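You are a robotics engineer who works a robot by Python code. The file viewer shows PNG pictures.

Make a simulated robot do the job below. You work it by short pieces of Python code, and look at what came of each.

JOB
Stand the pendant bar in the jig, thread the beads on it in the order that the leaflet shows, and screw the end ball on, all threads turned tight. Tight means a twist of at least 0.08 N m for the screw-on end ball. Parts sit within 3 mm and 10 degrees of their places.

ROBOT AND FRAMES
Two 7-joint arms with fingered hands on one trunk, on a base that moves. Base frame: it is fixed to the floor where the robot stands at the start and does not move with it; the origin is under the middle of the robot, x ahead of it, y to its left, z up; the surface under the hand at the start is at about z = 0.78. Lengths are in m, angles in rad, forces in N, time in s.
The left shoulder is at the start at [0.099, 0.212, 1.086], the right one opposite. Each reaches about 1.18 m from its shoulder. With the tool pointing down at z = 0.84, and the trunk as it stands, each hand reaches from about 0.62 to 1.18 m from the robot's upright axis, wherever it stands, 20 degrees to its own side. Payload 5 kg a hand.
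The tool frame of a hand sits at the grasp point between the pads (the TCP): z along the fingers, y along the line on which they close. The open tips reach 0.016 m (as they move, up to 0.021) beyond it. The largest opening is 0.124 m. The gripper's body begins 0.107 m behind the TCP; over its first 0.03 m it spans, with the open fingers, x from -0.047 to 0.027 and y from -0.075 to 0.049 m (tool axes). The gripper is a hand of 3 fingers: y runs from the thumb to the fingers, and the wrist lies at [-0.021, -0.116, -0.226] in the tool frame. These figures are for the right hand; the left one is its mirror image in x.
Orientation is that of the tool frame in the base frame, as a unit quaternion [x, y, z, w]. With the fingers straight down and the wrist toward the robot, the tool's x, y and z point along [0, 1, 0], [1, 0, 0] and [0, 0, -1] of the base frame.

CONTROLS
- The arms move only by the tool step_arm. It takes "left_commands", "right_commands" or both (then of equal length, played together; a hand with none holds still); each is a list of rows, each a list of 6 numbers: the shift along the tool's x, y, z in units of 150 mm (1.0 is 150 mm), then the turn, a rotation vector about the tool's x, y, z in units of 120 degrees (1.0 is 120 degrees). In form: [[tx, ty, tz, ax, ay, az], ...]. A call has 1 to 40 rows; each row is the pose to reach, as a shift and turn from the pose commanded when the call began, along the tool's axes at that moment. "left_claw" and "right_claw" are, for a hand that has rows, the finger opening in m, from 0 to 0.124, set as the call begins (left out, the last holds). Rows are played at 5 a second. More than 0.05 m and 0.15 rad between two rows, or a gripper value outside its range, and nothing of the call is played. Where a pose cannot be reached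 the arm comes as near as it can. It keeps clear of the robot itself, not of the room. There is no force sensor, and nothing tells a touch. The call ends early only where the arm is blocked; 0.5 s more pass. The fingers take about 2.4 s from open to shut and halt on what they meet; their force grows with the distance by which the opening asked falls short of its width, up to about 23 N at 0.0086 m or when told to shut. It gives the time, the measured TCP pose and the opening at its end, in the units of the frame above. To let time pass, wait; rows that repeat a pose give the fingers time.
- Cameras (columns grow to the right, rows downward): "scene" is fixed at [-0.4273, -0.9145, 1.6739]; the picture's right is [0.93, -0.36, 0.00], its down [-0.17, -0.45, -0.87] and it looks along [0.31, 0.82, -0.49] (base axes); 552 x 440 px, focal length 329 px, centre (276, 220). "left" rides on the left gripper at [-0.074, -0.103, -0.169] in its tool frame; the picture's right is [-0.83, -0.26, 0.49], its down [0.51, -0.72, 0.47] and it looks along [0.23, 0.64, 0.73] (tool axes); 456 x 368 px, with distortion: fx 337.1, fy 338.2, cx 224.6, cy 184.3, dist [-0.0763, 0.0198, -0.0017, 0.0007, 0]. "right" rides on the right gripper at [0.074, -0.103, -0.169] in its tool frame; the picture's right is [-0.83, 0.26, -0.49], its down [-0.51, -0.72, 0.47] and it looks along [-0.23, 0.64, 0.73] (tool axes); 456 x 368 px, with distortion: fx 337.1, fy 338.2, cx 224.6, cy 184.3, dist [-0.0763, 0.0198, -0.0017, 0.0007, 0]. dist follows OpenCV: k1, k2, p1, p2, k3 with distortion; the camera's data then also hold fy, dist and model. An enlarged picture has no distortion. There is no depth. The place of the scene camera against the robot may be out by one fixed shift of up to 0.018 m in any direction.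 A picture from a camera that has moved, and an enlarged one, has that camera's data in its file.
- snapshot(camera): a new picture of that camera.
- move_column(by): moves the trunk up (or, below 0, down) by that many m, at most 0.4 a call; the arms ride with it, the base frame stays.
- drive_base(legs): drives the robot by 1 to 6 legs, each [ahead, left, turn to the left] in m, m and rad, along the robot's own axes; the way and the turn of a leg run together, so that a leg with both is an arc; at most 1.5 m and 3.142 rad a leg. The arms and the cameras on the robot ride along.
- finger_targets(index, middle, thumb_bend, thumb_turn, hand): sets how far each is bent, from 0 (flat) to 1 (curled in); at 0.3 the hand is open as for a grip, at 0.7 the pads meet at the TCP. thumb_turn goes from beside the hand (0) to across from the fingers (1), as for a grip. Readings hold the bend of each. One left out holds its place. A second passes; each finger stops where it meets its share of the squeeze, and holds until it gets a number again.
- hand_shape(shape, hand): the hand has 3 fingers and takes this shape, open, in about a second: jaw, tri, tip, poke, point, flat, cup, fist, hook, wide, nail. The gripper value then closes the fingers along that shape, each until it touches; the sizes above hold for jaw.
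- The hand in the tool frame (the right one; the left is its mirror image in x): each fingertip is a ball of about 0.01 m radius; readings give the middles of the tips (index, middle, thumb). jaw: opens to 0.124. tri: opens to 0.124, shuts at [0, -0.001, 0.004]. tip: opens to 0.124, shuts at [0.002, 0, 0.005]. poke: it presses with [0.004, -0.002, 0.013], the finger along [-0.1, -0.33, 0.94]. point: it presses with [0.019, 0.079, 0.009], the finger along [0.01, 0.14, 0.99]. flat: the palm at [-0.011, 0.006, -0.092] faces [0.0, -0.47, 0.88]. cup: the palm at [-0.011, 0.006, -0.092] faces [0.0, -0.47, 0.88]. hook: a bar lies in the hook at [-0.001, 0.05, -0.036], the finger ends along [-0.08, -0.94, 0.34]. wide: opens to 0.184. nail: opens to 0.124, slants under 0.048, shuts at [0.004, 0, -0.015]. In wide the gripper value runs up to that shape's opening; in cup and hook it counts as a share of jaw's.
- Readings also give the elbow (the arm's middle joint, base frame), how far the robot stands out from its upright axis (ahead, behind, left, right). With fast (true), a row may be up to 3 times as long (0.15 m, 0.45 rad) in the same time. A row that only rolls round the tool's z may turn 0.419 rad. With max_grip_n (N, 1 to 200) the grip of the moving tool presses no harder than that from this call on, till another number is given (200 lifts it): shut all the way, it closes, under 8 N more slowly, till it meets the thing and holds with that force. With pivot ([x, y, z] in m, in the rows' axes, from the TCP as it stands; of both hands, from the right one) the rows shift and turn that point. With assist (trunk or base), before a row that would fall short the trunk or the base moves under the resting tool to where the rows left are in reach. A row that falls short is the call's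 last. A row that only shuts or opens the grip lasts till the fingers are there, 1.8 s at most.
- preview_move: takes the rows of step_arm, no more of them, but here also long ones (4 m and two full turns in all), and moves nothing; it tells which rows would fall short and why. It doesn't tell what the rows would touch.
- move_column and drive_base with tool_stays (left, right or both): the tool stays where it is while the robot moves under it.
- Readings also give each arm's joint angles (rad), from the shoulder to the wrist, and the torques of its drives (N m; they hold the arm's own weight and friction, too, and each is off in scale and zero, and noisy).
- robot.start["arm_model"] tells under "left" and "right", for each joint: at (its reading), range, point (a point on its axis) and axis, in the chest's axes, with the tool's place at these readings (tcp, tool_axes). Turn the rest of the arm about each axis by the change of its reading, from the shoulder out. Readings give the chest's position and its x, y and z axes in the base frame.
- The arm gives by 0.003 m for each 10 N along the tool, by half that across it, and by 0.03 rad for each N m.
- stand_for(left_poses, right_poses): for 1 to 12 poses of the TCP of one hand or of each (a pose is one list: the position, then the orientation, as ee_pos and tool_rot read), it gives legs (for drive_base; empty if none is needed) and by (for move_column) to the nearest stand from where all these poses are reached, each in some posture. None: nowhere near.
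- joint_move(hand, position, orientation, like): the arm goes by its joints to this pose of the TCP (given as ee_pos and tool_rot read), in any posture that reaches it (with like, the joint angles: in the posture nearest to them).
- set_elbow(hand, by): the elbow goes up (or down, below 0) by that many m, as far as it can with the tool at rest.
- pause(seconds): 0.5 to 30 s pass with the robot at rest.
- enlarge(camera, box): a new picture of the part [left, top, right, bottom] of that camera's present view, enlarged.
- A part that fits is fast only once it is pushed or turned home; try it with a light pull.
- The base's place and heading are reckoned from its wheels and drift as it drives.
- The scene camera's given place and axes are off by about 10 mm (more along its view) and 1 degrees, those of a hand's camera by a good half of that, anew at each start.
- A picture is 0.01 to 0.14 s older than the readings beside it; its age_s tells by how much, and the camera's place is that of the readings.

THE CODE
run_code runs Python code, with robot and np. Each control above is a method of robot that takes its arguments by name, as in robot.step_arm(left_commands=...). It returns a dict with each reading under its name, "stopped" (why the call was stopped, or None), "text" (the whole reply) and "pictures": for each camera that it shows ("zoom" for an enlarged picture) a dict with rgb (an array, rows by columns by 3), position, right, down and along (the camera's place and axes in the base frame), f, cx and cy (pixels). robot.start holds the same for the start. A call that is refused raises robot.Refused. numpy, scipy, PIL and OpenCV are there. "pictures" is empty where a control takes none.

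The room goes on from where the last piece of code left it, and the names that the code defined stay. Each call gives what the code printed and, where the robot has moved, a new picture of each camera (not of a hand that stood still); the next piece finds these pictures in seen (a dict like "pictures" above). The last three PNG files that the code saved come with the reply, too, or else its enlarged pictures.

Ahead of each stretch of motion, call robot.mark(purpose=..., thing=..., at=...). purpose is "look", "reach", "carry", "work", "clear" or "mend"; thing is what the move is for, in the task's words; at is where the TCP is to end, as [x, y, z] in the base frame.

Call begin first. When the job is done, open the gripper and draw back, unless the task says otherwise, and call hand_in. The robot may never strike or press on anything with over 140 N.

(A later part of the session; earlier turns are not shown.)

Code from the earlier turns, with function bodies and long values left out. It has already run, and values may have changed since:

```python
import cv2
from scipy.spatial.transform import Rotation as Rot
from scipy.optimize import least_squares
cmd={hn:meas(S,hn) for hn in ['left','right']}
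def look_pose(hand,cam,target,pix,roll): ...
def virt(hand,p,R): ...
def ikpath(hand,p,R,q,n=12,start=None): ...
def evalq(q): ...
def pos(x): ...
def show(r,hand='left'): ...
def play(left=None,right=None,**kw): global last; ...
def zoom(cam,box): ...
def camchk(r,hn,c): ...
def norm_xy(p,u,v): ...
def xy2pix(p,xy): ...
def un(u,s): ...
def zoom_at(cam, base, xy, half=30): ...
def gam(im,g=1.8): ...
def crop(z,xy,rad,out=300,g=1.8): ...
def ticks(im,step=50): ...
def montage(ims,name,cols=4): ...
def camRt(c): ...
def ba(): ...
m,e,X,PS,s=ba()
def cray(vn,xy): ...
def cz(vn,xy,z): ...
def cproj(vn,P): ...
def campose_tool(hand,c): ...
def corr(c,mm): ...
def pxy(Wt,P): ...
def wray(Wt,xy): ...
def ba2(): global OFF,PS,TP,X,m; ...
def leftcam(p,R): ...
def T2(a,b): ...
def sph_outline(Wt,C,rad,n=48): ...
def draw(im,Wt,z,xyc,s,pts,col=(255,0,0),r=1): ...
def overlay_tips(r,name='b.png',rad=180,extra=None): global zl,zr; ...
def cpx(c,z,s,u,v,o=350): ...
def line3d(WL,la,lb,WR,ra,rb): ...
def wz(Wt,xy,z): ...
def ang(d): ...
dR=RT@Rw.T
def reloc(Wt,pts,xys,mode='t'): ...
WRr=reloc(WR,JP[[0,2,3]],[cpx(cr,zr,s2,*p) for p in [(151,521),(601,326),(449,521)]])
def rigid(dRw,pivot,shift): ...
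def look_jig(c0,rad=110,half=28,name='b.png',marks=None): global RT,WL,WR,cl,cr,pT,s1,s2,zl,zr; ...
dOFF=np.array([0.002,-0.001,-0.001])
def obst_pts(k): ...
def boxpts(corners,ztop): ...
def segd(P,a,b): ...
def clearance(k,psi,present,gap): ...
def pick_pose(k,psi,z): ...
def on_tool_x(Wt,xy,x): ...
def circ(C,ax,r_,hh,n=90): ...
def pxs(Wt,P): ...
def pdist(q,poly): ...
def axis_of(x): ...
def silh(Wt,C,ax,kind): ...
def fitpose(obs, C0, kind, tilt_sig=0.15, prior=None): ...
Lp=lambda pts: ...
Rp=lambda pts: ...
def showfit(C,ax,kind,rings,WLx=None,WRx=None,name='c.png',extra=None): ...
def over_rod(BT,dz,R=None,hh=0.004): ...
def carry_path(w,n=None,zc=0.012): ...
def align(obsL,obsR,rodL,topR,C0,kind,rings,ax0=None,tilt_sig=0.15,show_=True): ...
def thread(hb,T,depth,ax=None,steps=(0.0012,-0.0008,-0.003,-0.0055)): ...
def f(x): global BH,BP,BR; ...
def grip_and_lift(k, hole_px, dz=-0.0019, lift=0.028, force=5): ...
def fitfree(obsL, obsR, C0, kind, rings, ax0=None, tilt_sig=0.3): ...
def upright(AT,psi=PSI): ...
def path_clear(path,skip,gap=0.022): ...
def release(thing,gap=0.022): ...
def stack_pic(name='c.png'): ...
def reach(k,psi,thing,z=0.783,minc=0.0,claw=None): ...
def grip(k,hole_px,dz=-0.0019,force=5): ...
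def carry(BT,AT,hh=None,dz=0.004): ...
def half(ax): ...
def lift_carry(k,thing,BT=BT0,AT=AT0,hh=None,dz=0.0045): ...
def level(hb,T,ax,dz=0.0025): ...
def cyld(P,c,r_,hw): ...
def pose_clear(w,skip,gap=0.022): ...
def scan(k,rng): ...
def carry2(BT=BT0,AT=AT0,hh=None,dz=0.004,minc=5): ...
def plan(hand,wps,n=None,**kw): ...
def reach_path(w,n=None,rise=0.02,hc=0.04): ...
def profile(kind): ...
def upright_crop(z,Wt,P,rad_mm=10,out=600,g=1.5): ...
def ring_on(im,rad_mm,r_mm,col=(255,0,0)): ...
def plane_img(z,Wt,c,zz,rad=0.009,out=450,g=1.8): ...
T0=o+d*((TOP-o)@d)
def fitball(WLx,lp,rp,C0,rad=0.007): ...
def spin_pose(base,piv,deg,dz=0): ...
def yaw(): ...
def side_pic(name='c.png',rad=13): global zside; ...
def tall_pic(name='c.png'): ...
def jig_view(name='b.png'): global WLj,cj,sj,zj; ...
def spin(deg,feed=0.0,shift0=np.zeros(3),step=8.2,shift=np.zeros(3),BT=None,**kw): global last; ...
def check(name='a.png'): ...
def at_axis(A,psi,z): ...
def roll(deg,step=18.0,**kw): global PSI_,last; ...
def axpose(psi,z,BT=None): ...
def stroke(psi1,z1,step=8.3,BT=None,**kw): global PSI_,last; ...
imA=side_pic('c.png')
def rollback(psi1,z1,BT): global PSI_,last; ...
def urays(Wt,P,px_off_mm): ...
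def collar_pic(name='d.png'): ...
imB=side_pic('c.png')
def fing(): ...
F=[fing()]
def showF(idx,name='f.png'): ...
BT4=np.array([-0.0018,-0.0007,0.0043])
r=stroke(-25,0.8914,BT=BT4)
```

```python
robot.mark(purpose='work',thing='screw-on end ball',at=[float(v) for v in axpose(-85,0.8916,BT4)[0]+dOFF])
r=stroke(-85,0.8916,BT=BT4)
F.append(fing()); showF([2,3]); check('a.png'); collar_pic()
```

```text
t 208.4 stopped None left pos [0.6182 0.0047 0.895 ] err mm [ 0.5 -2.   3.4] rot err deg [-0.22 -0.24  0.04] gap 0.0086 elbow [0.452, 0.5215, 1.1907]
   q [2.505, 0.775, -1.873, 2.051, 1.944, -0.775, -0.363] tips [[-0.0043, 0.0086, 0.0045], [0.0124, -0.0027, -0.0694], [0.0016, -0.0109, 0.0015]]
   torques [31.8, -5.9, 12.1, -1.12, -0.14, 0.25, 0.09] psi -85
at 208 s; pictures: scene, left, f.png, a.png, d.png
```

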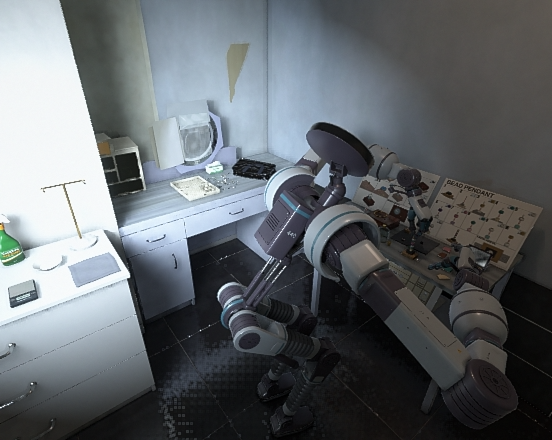

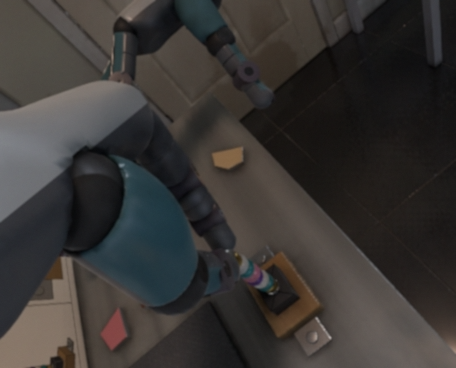

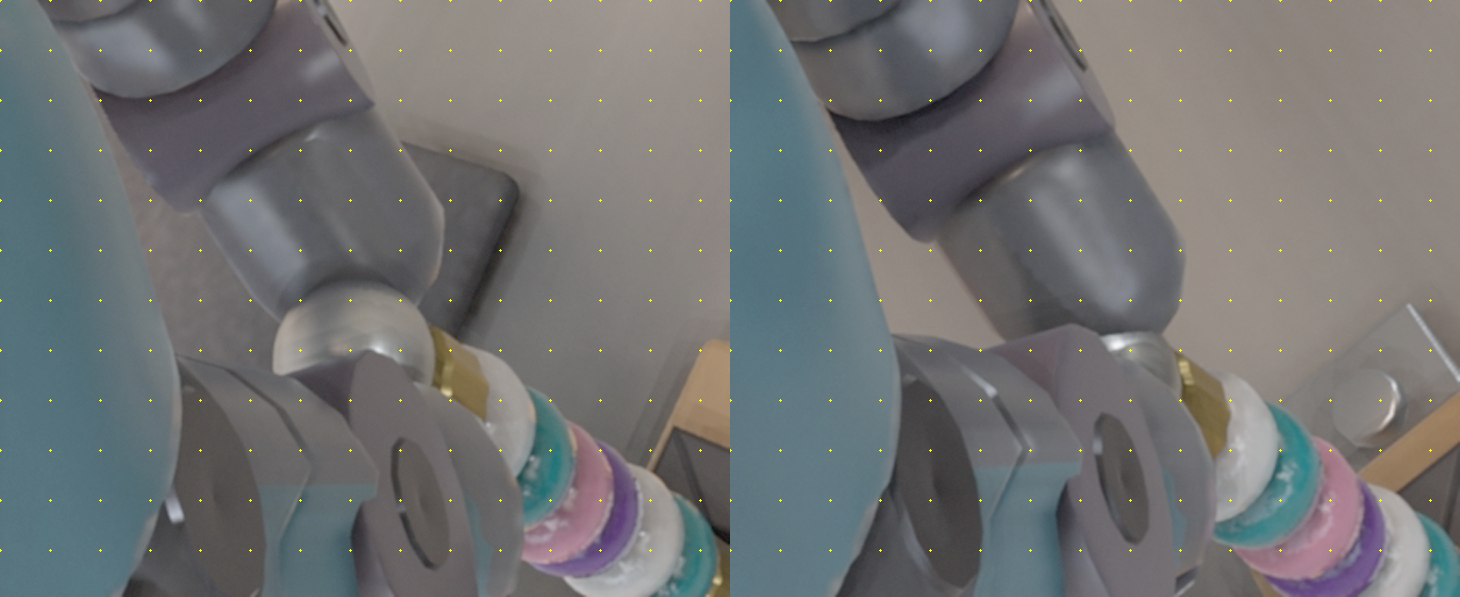

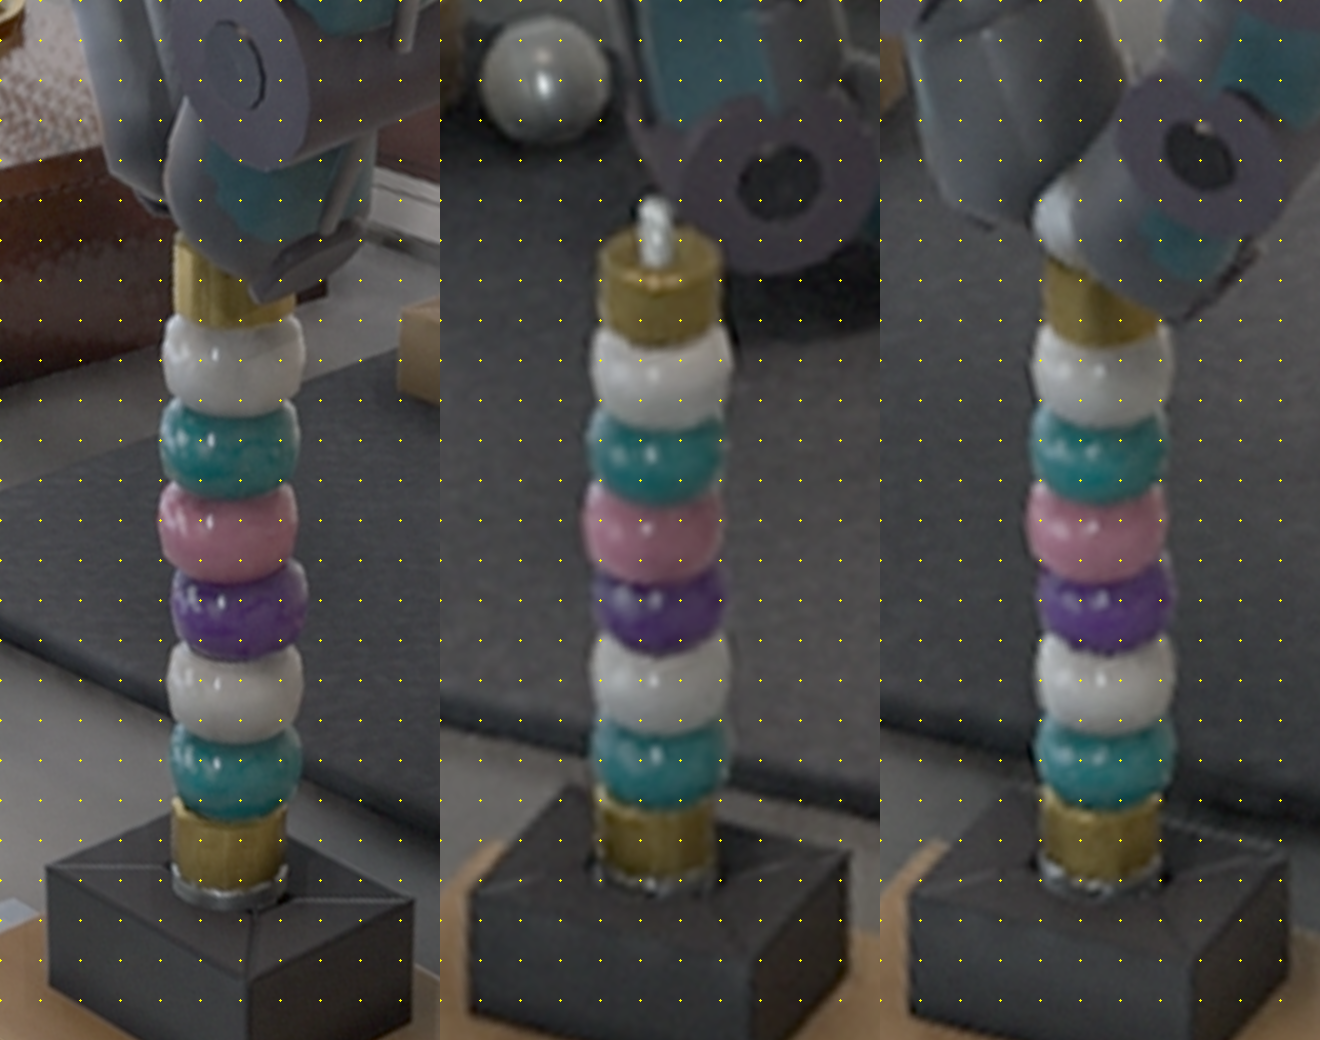

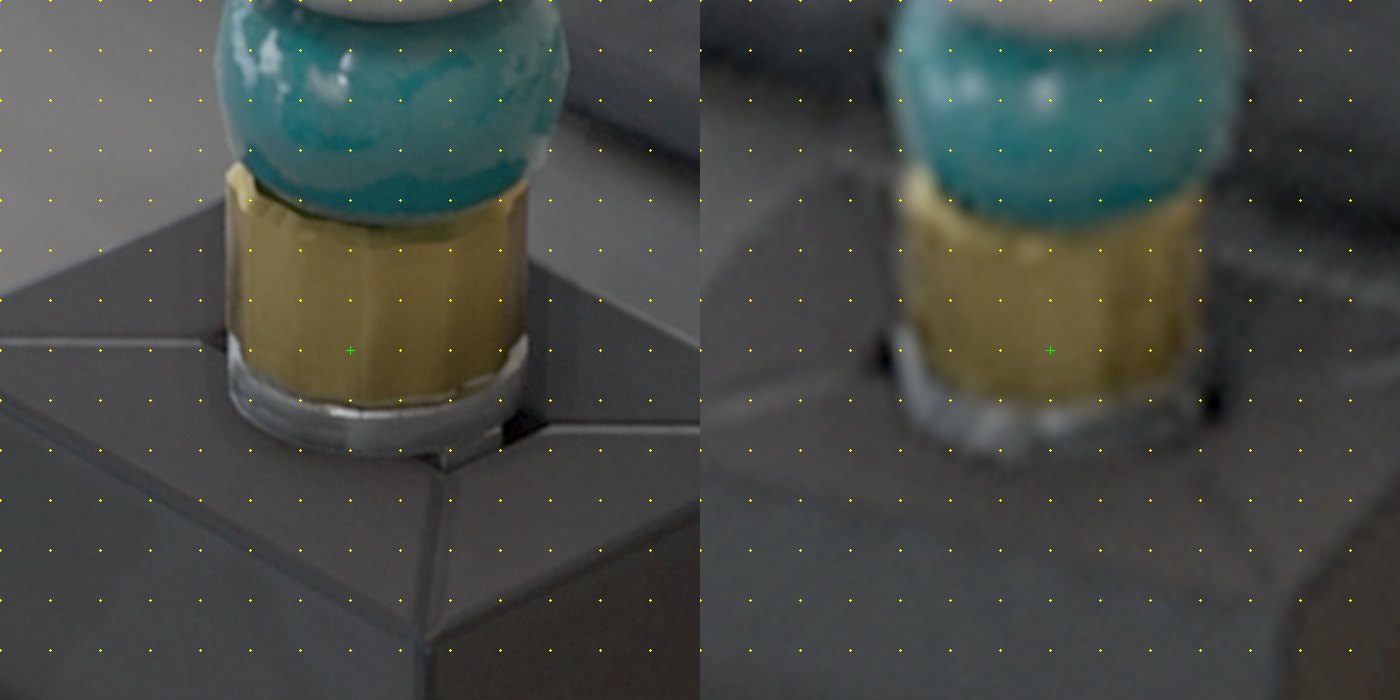

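```python
robot.mark(purpose='work',thing='screw-on end ball',at=[float(v) for v in axpose(22,0.8928,BT4)[0]+dOFF])
tq_load=r['left_joint torques']; q_load=r['left_joint angles']; r_load=r
r=play([cmd['left']],left_claw=0.030); print(r['left_joint torques']); r_free=r
if r['left_finger_gap']>0.026:
    r=rollback(22,0.8928,BT4)
imD=side_pic('c.png'); zD=zside
look_jig(T0,rad=200,half=36,marks=[cmd['left'][0]+dOFF+dR@cmd['left'][1]@np.array(t) for t in r['left_fingertips']+[list(BT4)]])
collar_pic()
```

```text
t 209.9 stopped None left pos [0.6183 0.0054 0.8905] err mm [ 0.6 -1.3 -1.1] rot err deg [0.   0.   0.16] gap 0.0281 elbow [0.4481, 0.5204, 1.1879]
   q [2.503, 0.775, -1.876, 2.051, 1.939, -0.775, -0.358] tips [[-0.001, 0.0246, 0.0048], [0.0115, -0.0039, -0.0577], [0.0005, -0.0253, 0.0043]]
[37.31, -4.99, 16.89, -0.73, 0.37, 1.13, 0.31]
t 212.1 stopped None left pos [0.6168 0.0072 0.8912] err mm [ 1.7 -0.3 -1.6] rot err deg [-0.13 -0.19 -0.08] gap 0.029 elbow [0.5171, 0.4196, 1.2033]
   q [2.487, 0.52, -1.782, 2.251, 1.159, -1.689, 2.098] tips [[-0.001, 0.0246, 0.0048], [0.0128, -0.0035, -0.0566], [0.0005, -0.0253, 0.0043]]
   torques [36.49, -2.62, 15.44, -1.74, -1.18, -0.39, 0.13]
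at 212 s; pictures: scene, left, c.png, b.png, d.png
```

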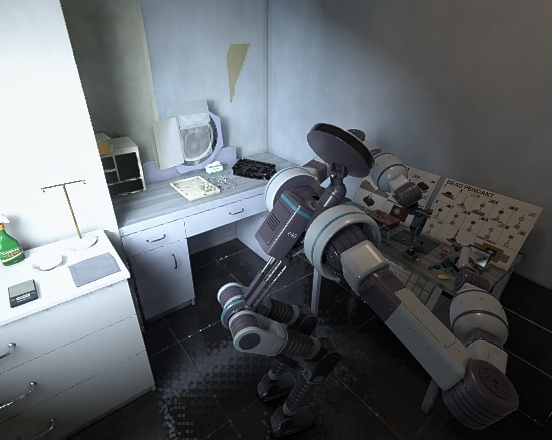

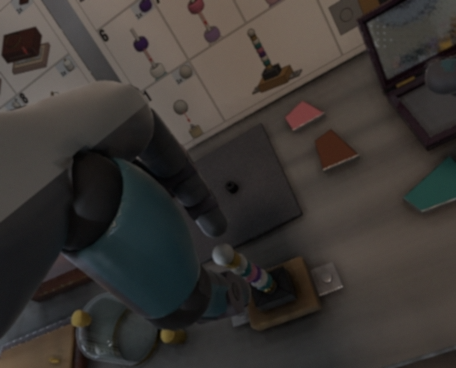

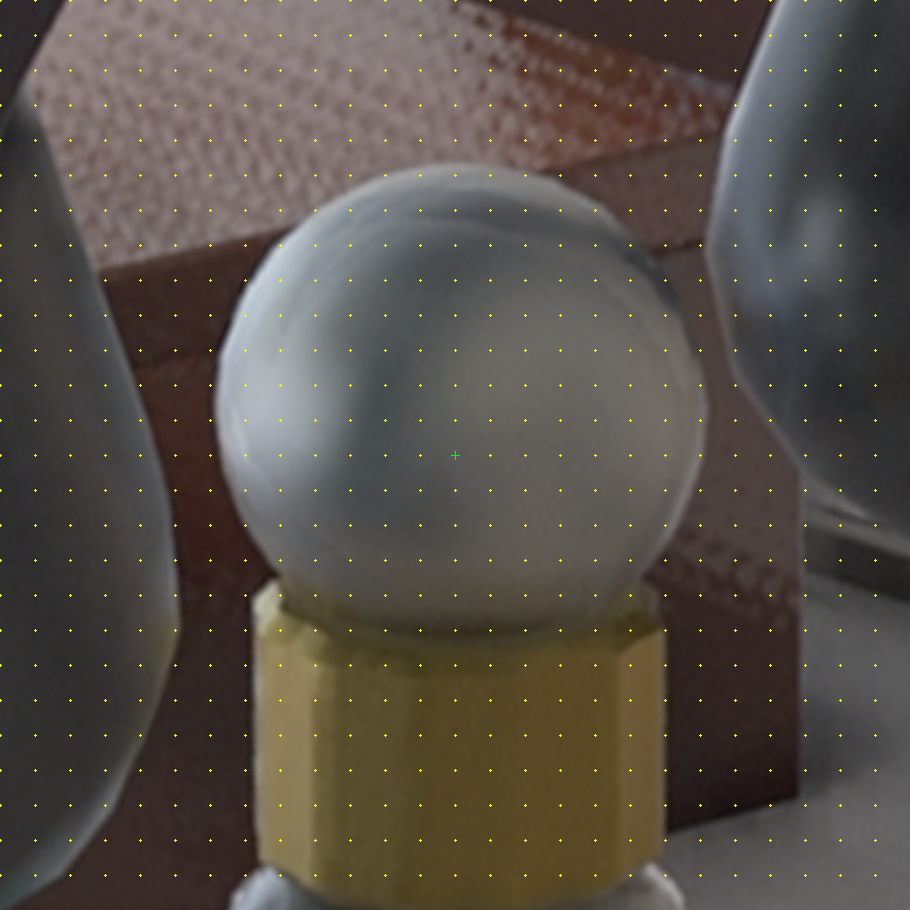

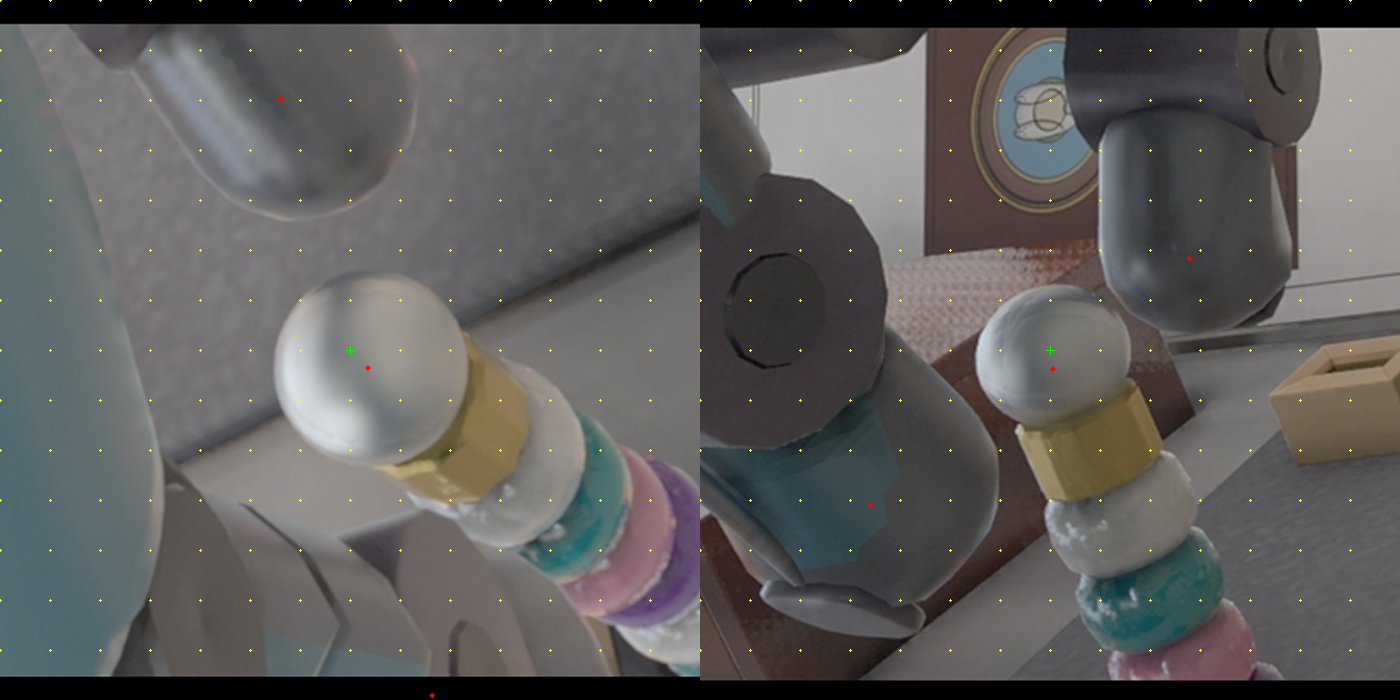

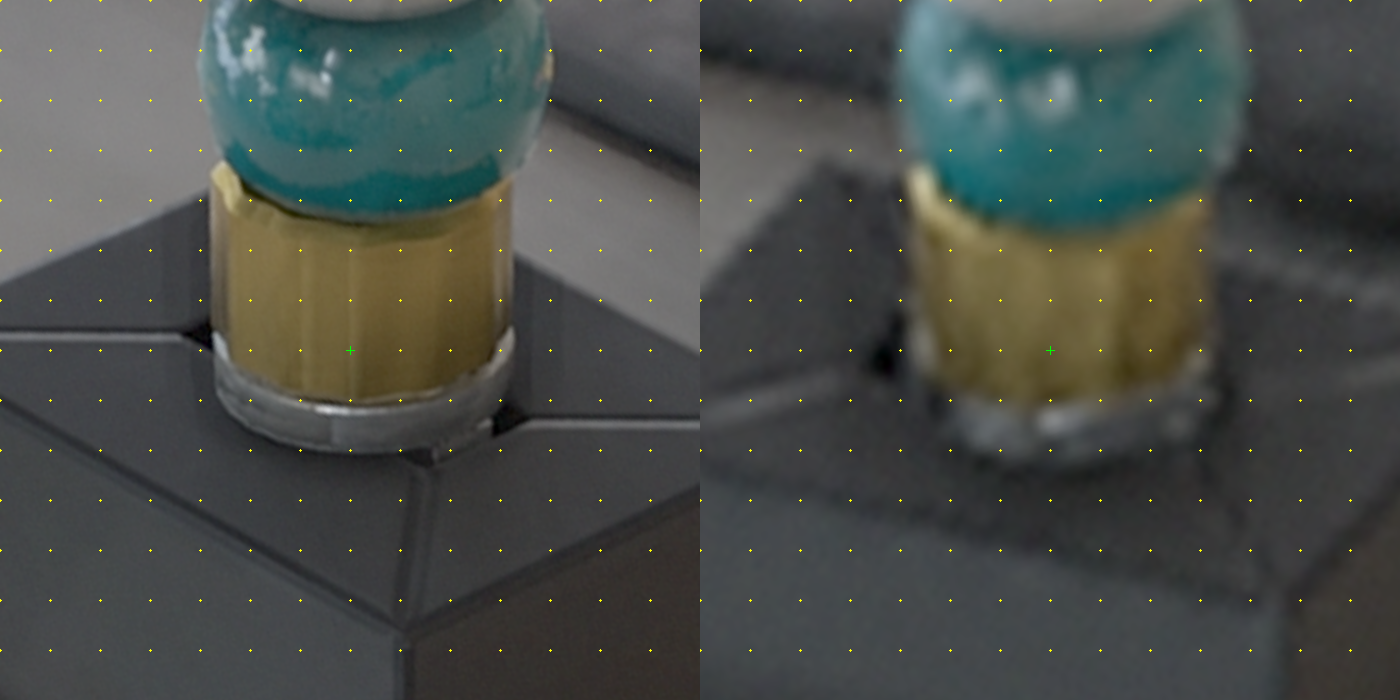

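```python
AM=robot.start['arm_model']['left']
def jac(r):
    q=np.array(r['left_joint angles']); P=np.array(AM['point'],float); Ax=np.array(AM['axis'],float); Ax/=np.linalg.norm(Ax,axis=1)[:,None]; tcp=np.array(AM['tcp'],float)
    for i in range(7):
        D=Rot.from_rotvec(Ax[i]*(q[i]-AM['at'][i])).as_matrix()
        for j in range(i+1,7): P[j]=P[i]+D@(P[j]-P[i]); Ax[j]=D@Ax[j]
        tcp=P[i]+D@(tcp-P[i])
    C=np.array(r['chest axes']).T; c=np.array(r['chest position'])
    P=P@C.T+c; Ax=Ax@C.T; tcp=C@tcp+c
    Rt=Rot.from_quat(r['left_tool_rot']).as_matrix(); b=tcp+Rt@BT4
    return np.array([np.r_[np.cross(Ax[i],b-P[i]),Ax[i]] for i in range(7)]),tcp
J,tcp=jac(r_free); print(tcp,r_free['left_ee_pos']); print(J)
sig=np.array([0.7,0.5,0.6,0.6,0.13,0.09,0.06])*1.41
def wrench(J,d,cols=(0,1,2,5),sig=sig):
    A=J[:,cols]/sig[:,None]; x=np.linalg.lstsq(A,d/sig,rcond=None)[0]; C=np.linalg.inv(A.T@A)
    return x,np.sqrt(np.diag(C)),(d-J[:,cols]@x)/sig
print(wrench(J,np.array(r_load['left_joint torques'])-np.array(r_free['left_joint torques'])))
```

```text
[0.6201 0.0067 0.8915] [0.6183, 0.0054, 0.8905]
[[ 0.2028  0.      0.5188  0.     -1.      0.    ]
 [ 0.1957  0.4343  0.0614 -0.2995  0.      0.9541]
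 [ 0.098  -0.2493  0.5028 -0.6816 -0.6997 -0.214 ]
 [-0.5664 -0.1364 -0.0796  0.085   0.2148 -0.9729]
 [-0.1926 -0.078   0.0502 -0.3296  0.9276  0.1759]
 [ 0.1079 -0.2112  0.1014 -0.9078 -0.3626  0.2106]
 [-0.0445 -0.0225  0.0139 -0.0542  0.5996  0.7985]]
(array([  0.6814,  -0.4894, -10.151 ,  -0.0599]), array([0.6751, 0.7745, 1.2977, 0.1126]), array([-0.3865, -0.2126,  0.1332, -1.1077,  0.5631, -0.1168, -0.1376]))
at 212 s; pictures: none, as the robot has not moved
```

```python
robot.mark(purpose='work',thing='screw-on end ball',at=[float(v) for v in axpose(-2,0.8918,BT4)[0]+dOFF])
r0=play([cmd['left']],left_claw=0.0,max_grip_n=22); print(r0['left_joint torques'])
F.append(fing())
r=stroke(-2,0.8918,BT=BT4,step=6)
F.append(fing()); showF([-2,-1]); imE=side_pic('c.png'); collar_pic()
J,_=jac(r)
```

```text
t 213.8 stopped None left pos [0.6171 0.0063 0.8949] err mm [ 2.  -1.2  2.1] rot err deg [-0.   -0.41 -0.08] gap 0.0052 elbow [0.5146, 0.4187, 1.2053]
   q [2.491, 0.52, -1.778, 2.25, 1.162, -1.691, 2.096] tips [[-0.0088, 0.0016, 0.0017], [0.0115, -0.005, -0.0647], [0.0072, -0.0019, -0.0008]]
[31.45, -2.86, 11.69, -0.86, -0.24, -0.22, 0.15]
t 215.5 stopped None left pos [0.6175 0.0049 0.8948] err mm [ 1.7 -2.7  3. ] rot err deg [ 0.32 -0.17  0.3 ] gap 0.0026 elbow [0.49, 0.4681, 1.2003]
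   q [2.491, 0.632, -1.798, 2.295, 1.059, -1.435, 1.703] tips [[-0.0054, -0.0001, 0.0023], [0.0114, -0.0026, -0.0706], [0.011, 0.0, -0.0023]]
   torques [29.73, -3.54, 10.41, -0.81, -0.16, 0.09, 0.16] psi -2
at 216 s; pictures: scene, left, f.png, c.png, d.png
```

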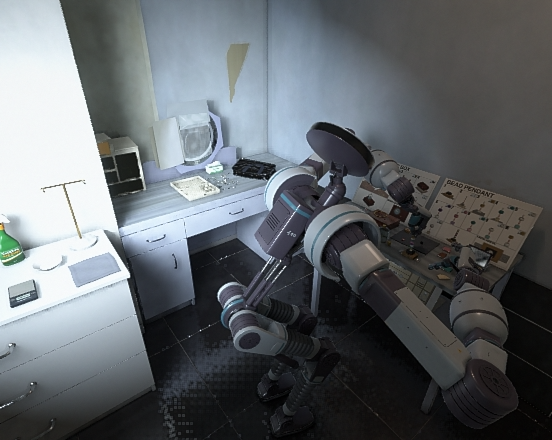

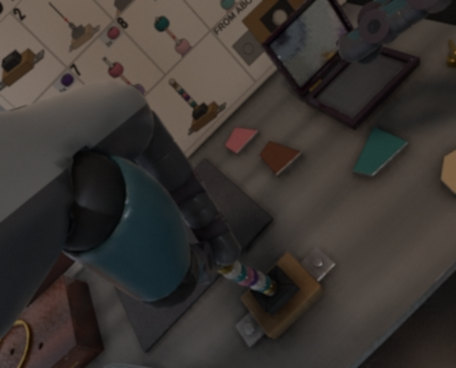

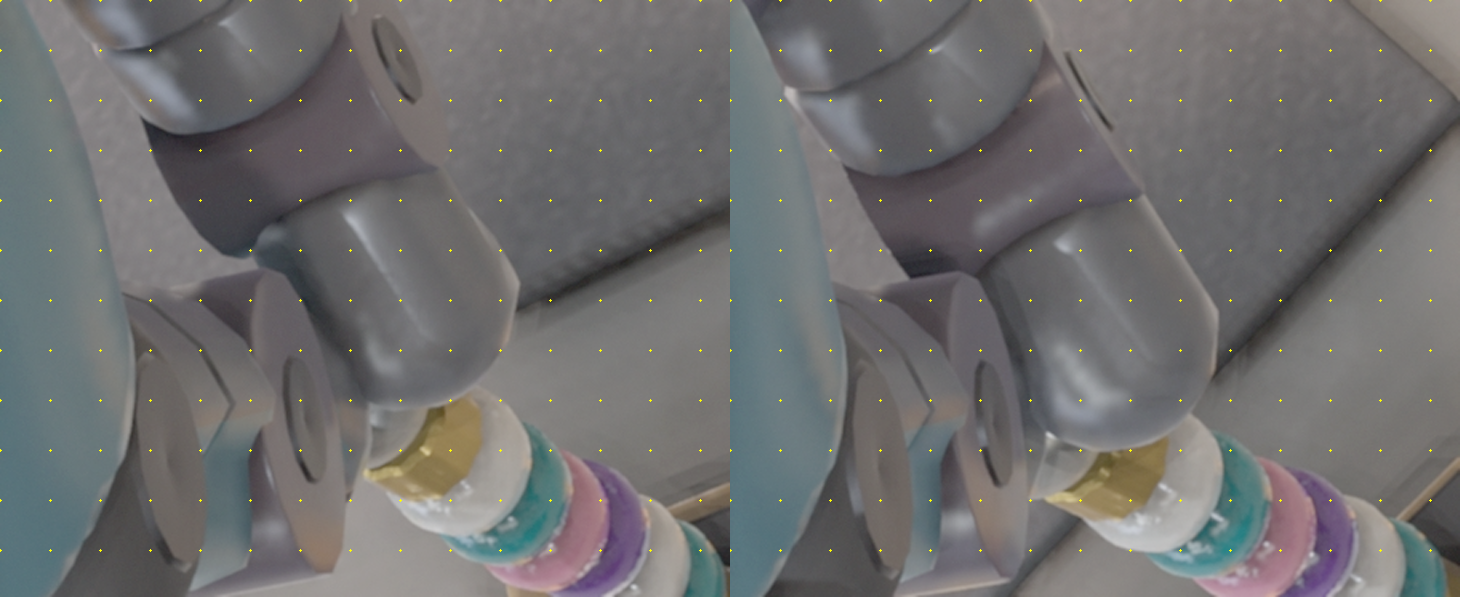

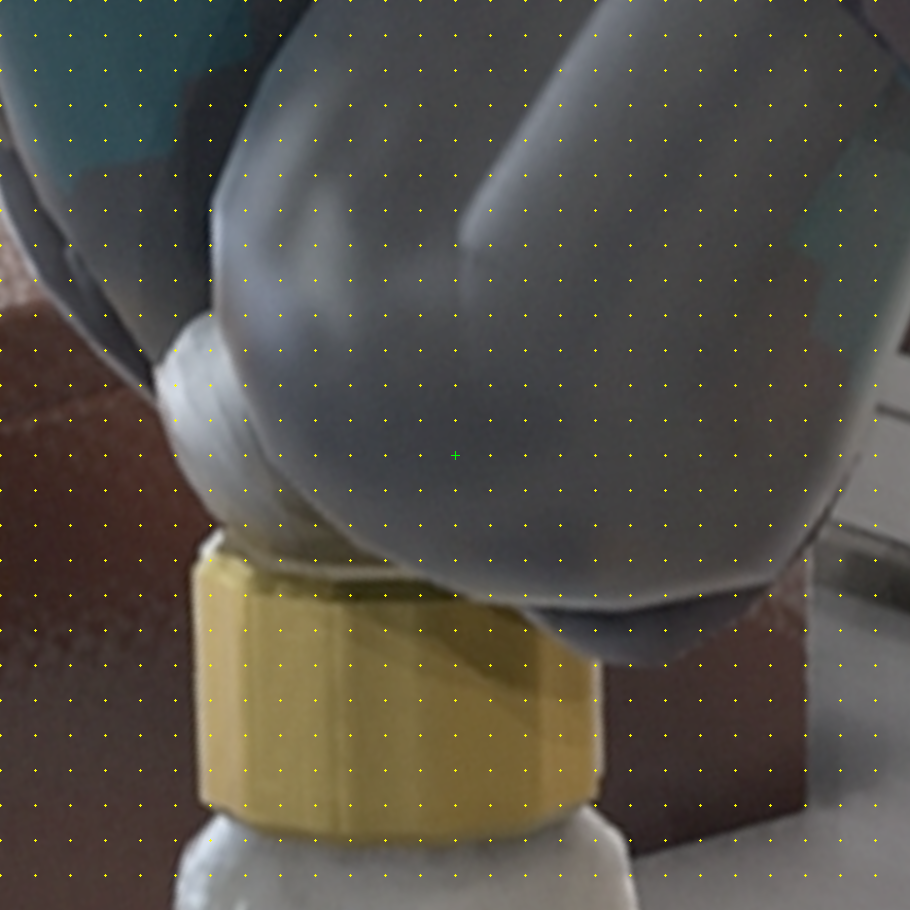

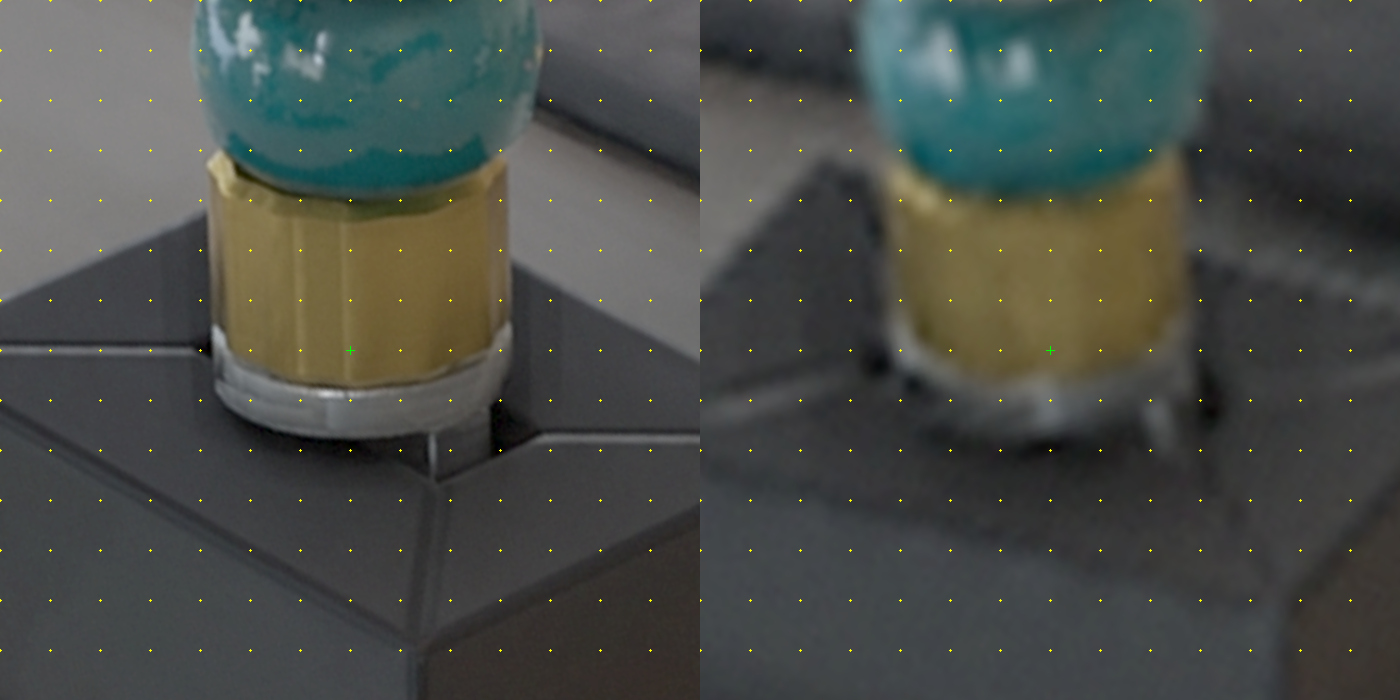

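```python
robot.mark(purpose='mend',thing='screw-on end ball',at=[float(v) for v in cmd['left'][0]+dOFF])
r=play([cmd['left']],left_claw=0.030,max_grip_n=12); print(r['left_joint torques'])
imF=side_pic('c.png'); zF=zside; collar_pic(); check('a.png')
```

```text
t 216.8 stopped None left pos [0.6171 0.0075 0.8895] err mm [ 1.3 -0.1 -2.3] rot err deg [0.33 0.16 0.22] gap 0.0302 elbow [0.4895, 0.4672, 1.201]
   q [2.484, 0.632, -1.803, 2.297, 1.054, -1.433, 1.703] tips [[-0.0004, 0.0261, 0.0055], [0.0135, -0.0043, -0.0577], [0.0003, -0.0268, 0.0043]]
[36.55, -2.64, 15.46, -1.35, -1.25, -0.01, 0.15]
at 217 s; pictures: scene, left, c.png, d.png, a.png
```

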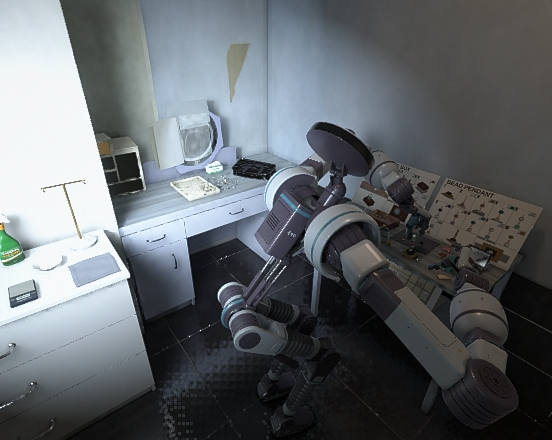

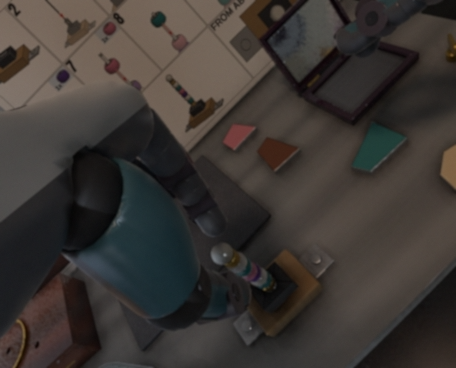

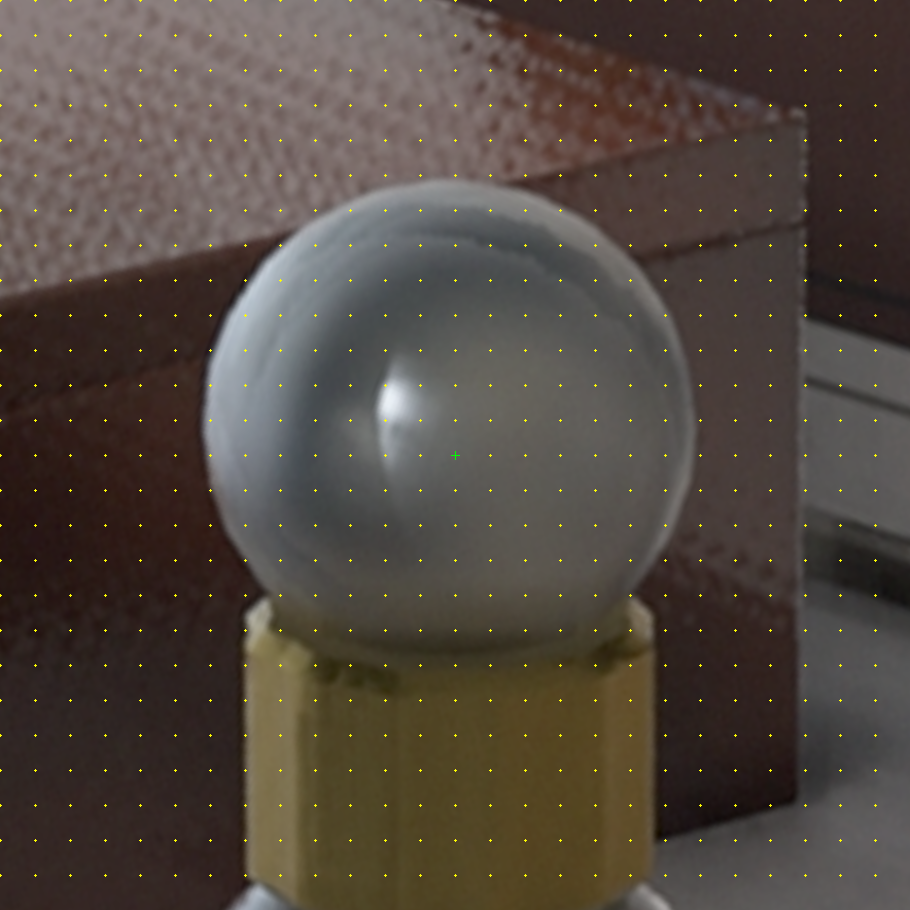

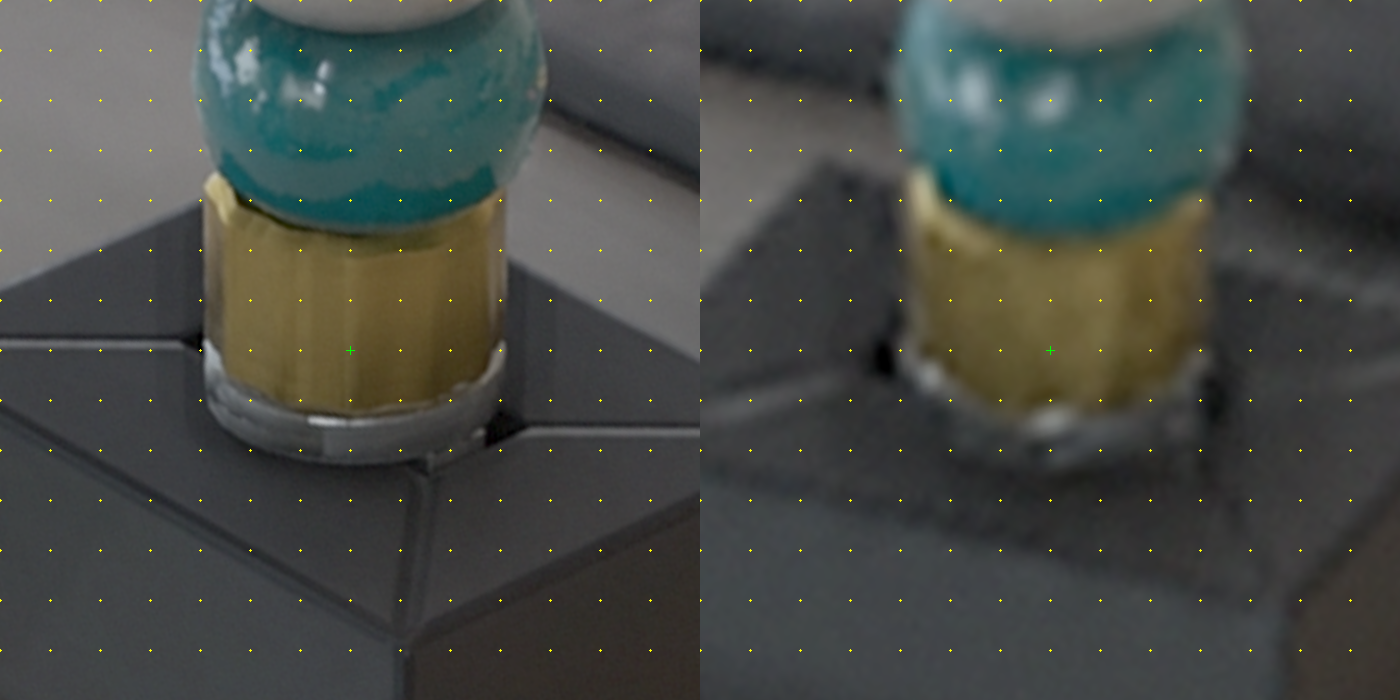

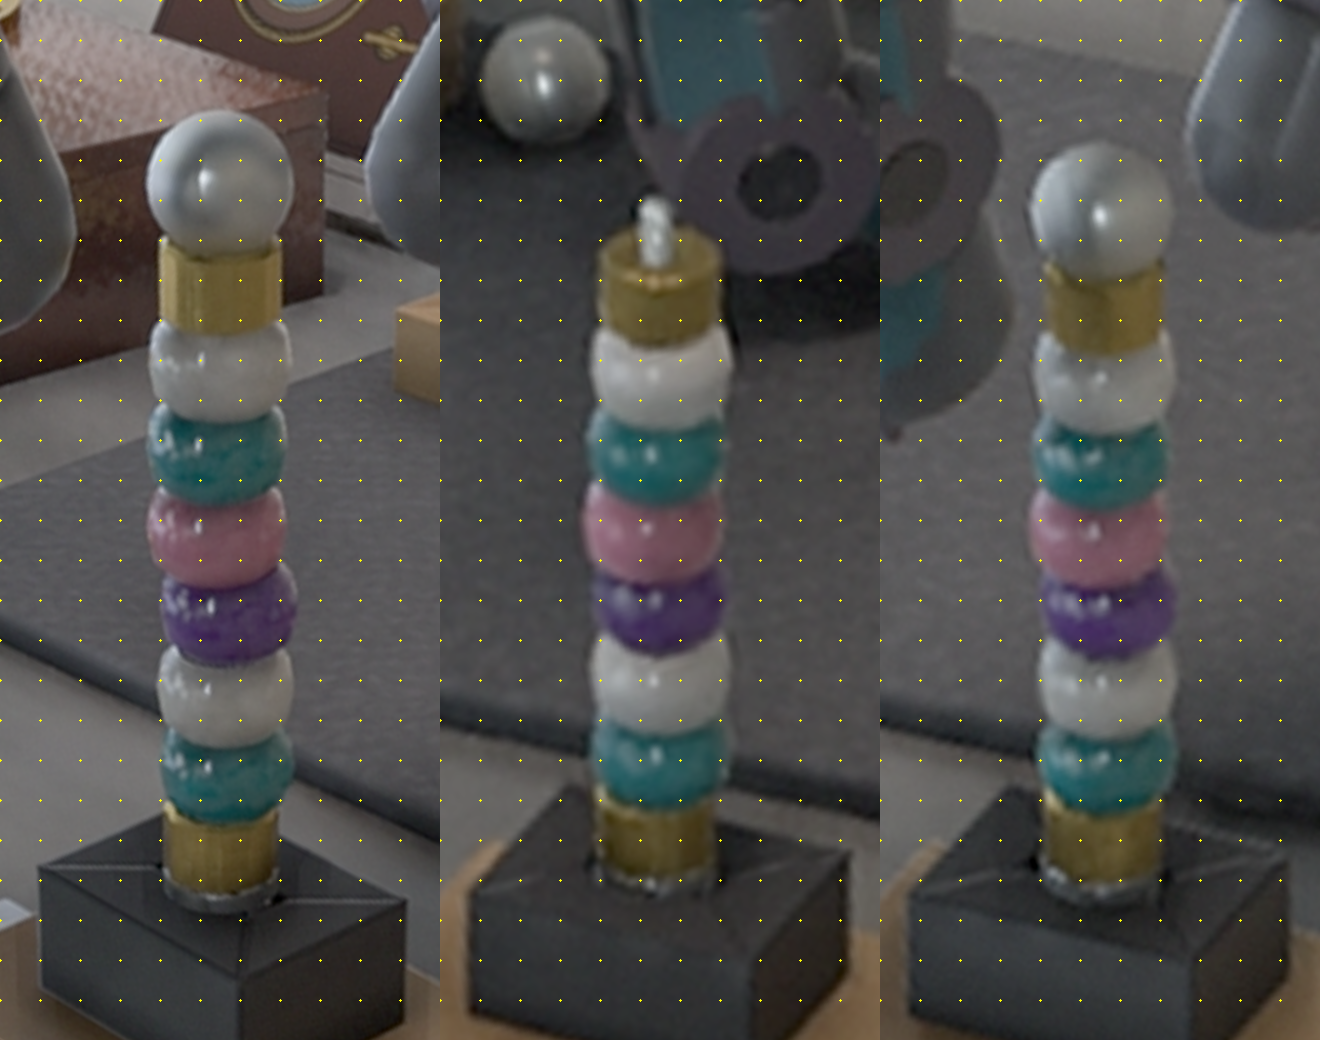

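```python
from scipy.ndimage import map_coordinates, gaussian_filter
def ballfit(im,c0,r0=246):
    g=im.astype(float); g=np.stack([gaussian_filter(g[...,k],2) for k in range(3)],-1)
    c=np.array(c0,float); r=r0
    for it in range(3):
        pts=[]
        for a in np.radians(np.arange(-215,36,2)):
            rr=np.arange(r-14,r+14,0.25); x=c[0]+rr*np.cos(a); y=c[1]+rr*np.sin(a)
            pr=np.stack([map_coordinates(g[...,k],[y,x],order=1) for k in range(3)],-1)
            d=np.linalg.norm(np.gradient(pr,axis=0),axis=1); i=d.argmax(); pts.append((x[i],y[i],d[i]))
        pts=np.array(pts)
        s=least_squares(lambda p:np.hypot(pts[:,0]-p[0],pts[:,1]-p[1])-p[2],[c[0],c[1],r],loss='soft_l1',f_scale=1.0); c=s.x[:2]; r=s.x[2]
    return s.x
ims={'A':(imA,(452,407)),'B':(imB,(466,407)),'D':(imD,(462,408)),'F':(imF,(449,425))}
out=[]
for k,(im,c0) in ims.items():
    f=ballfit(im,c0); print(k,np.round(f,1))
    M=np.array([[1.3,0,350-1.3*f[0]],[0,1.3,-1.3*(f[1]+120)]])
    o=cv2.warpAffine(gam(im,1.35),M,(700,500),flags=cv2.INTER_CUBIC); out.append(ticks(o))
montage(out,'g.png',2)
```

```text
A [451.  407.6 245.6]
B [465.9 407.4 245.7]
D [460.6 408.5 245.1]
F [449.1 425.3 245.8]
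at 217 s; pictures: g.png
```

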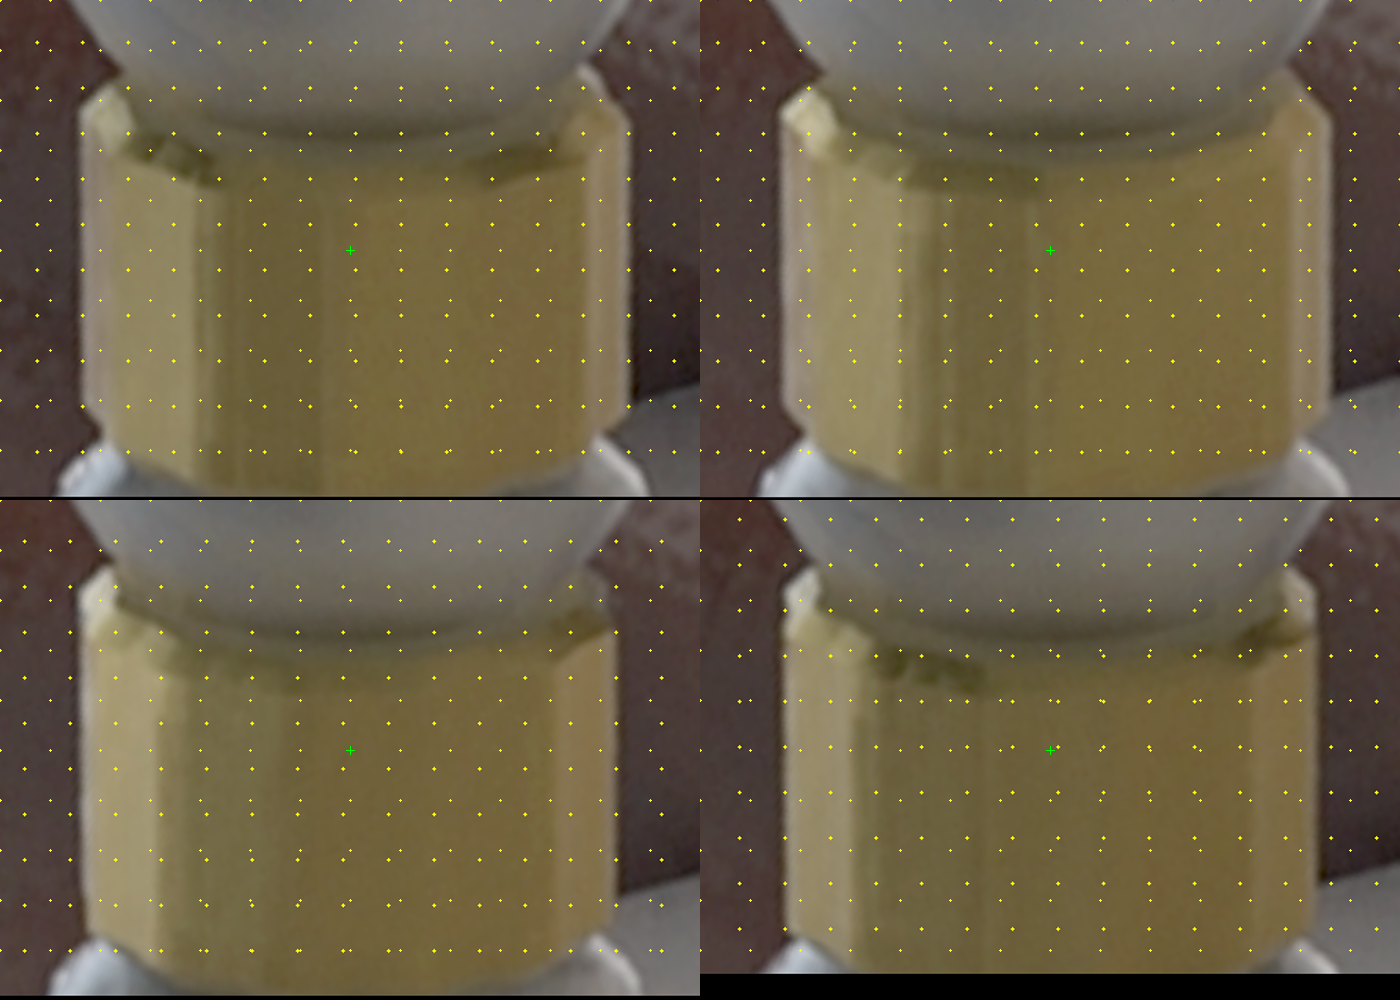

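```python
look_jig(T0,rad=200,half=36,marks=[cmd['left'][0]+dOFF+dR@cmd['left'][1]@np.array(t) for t in r['left_fingertips']+[list(BT4)]])
Rr=Rot.from_quat(r['right_tool_rot']).as_matrix(); print(Rr, r['right_ee_pos'], cmd['right'])
print(m, WRr)
```

```text
[[-0.4035  0.9079  0.114 ]
 [ 0.5379  0.1345  0.8322]
 [ 0.7402  0.3971 -0.5426]] [0.626, -0.1536, 0.8799] (array([ 0.6266, -0.1527,  0.8797]), array([[-0.4062,  0.9071,  0.1099],
       [ 0.5372,  0.1398,  0.8318],
       [ 0.7392,  0.3969, -0.5441]]))
{'left': array([-0.0005,  0.0025, -0.0075,  0.0121,  0.0023, -0.0091]), 'right': array([-0.0012,  0.0028,  0.0077,  0.0111, -0.0037,  0.004 ]), 'scene': array([ 0.0121,  0.002 , -0.0065, -0.009 ,  0.0093, -0.0023])} (array([[ 0.5209, -0.3889,  0.7598],
       [-0.817 ,  0.0308,  0.5758],
       [-0.2473, -0.9208, -0.3017]]), array([ 0.489 , -0.2632,  0.9813]))
at 217 s; pictures: b.png
```

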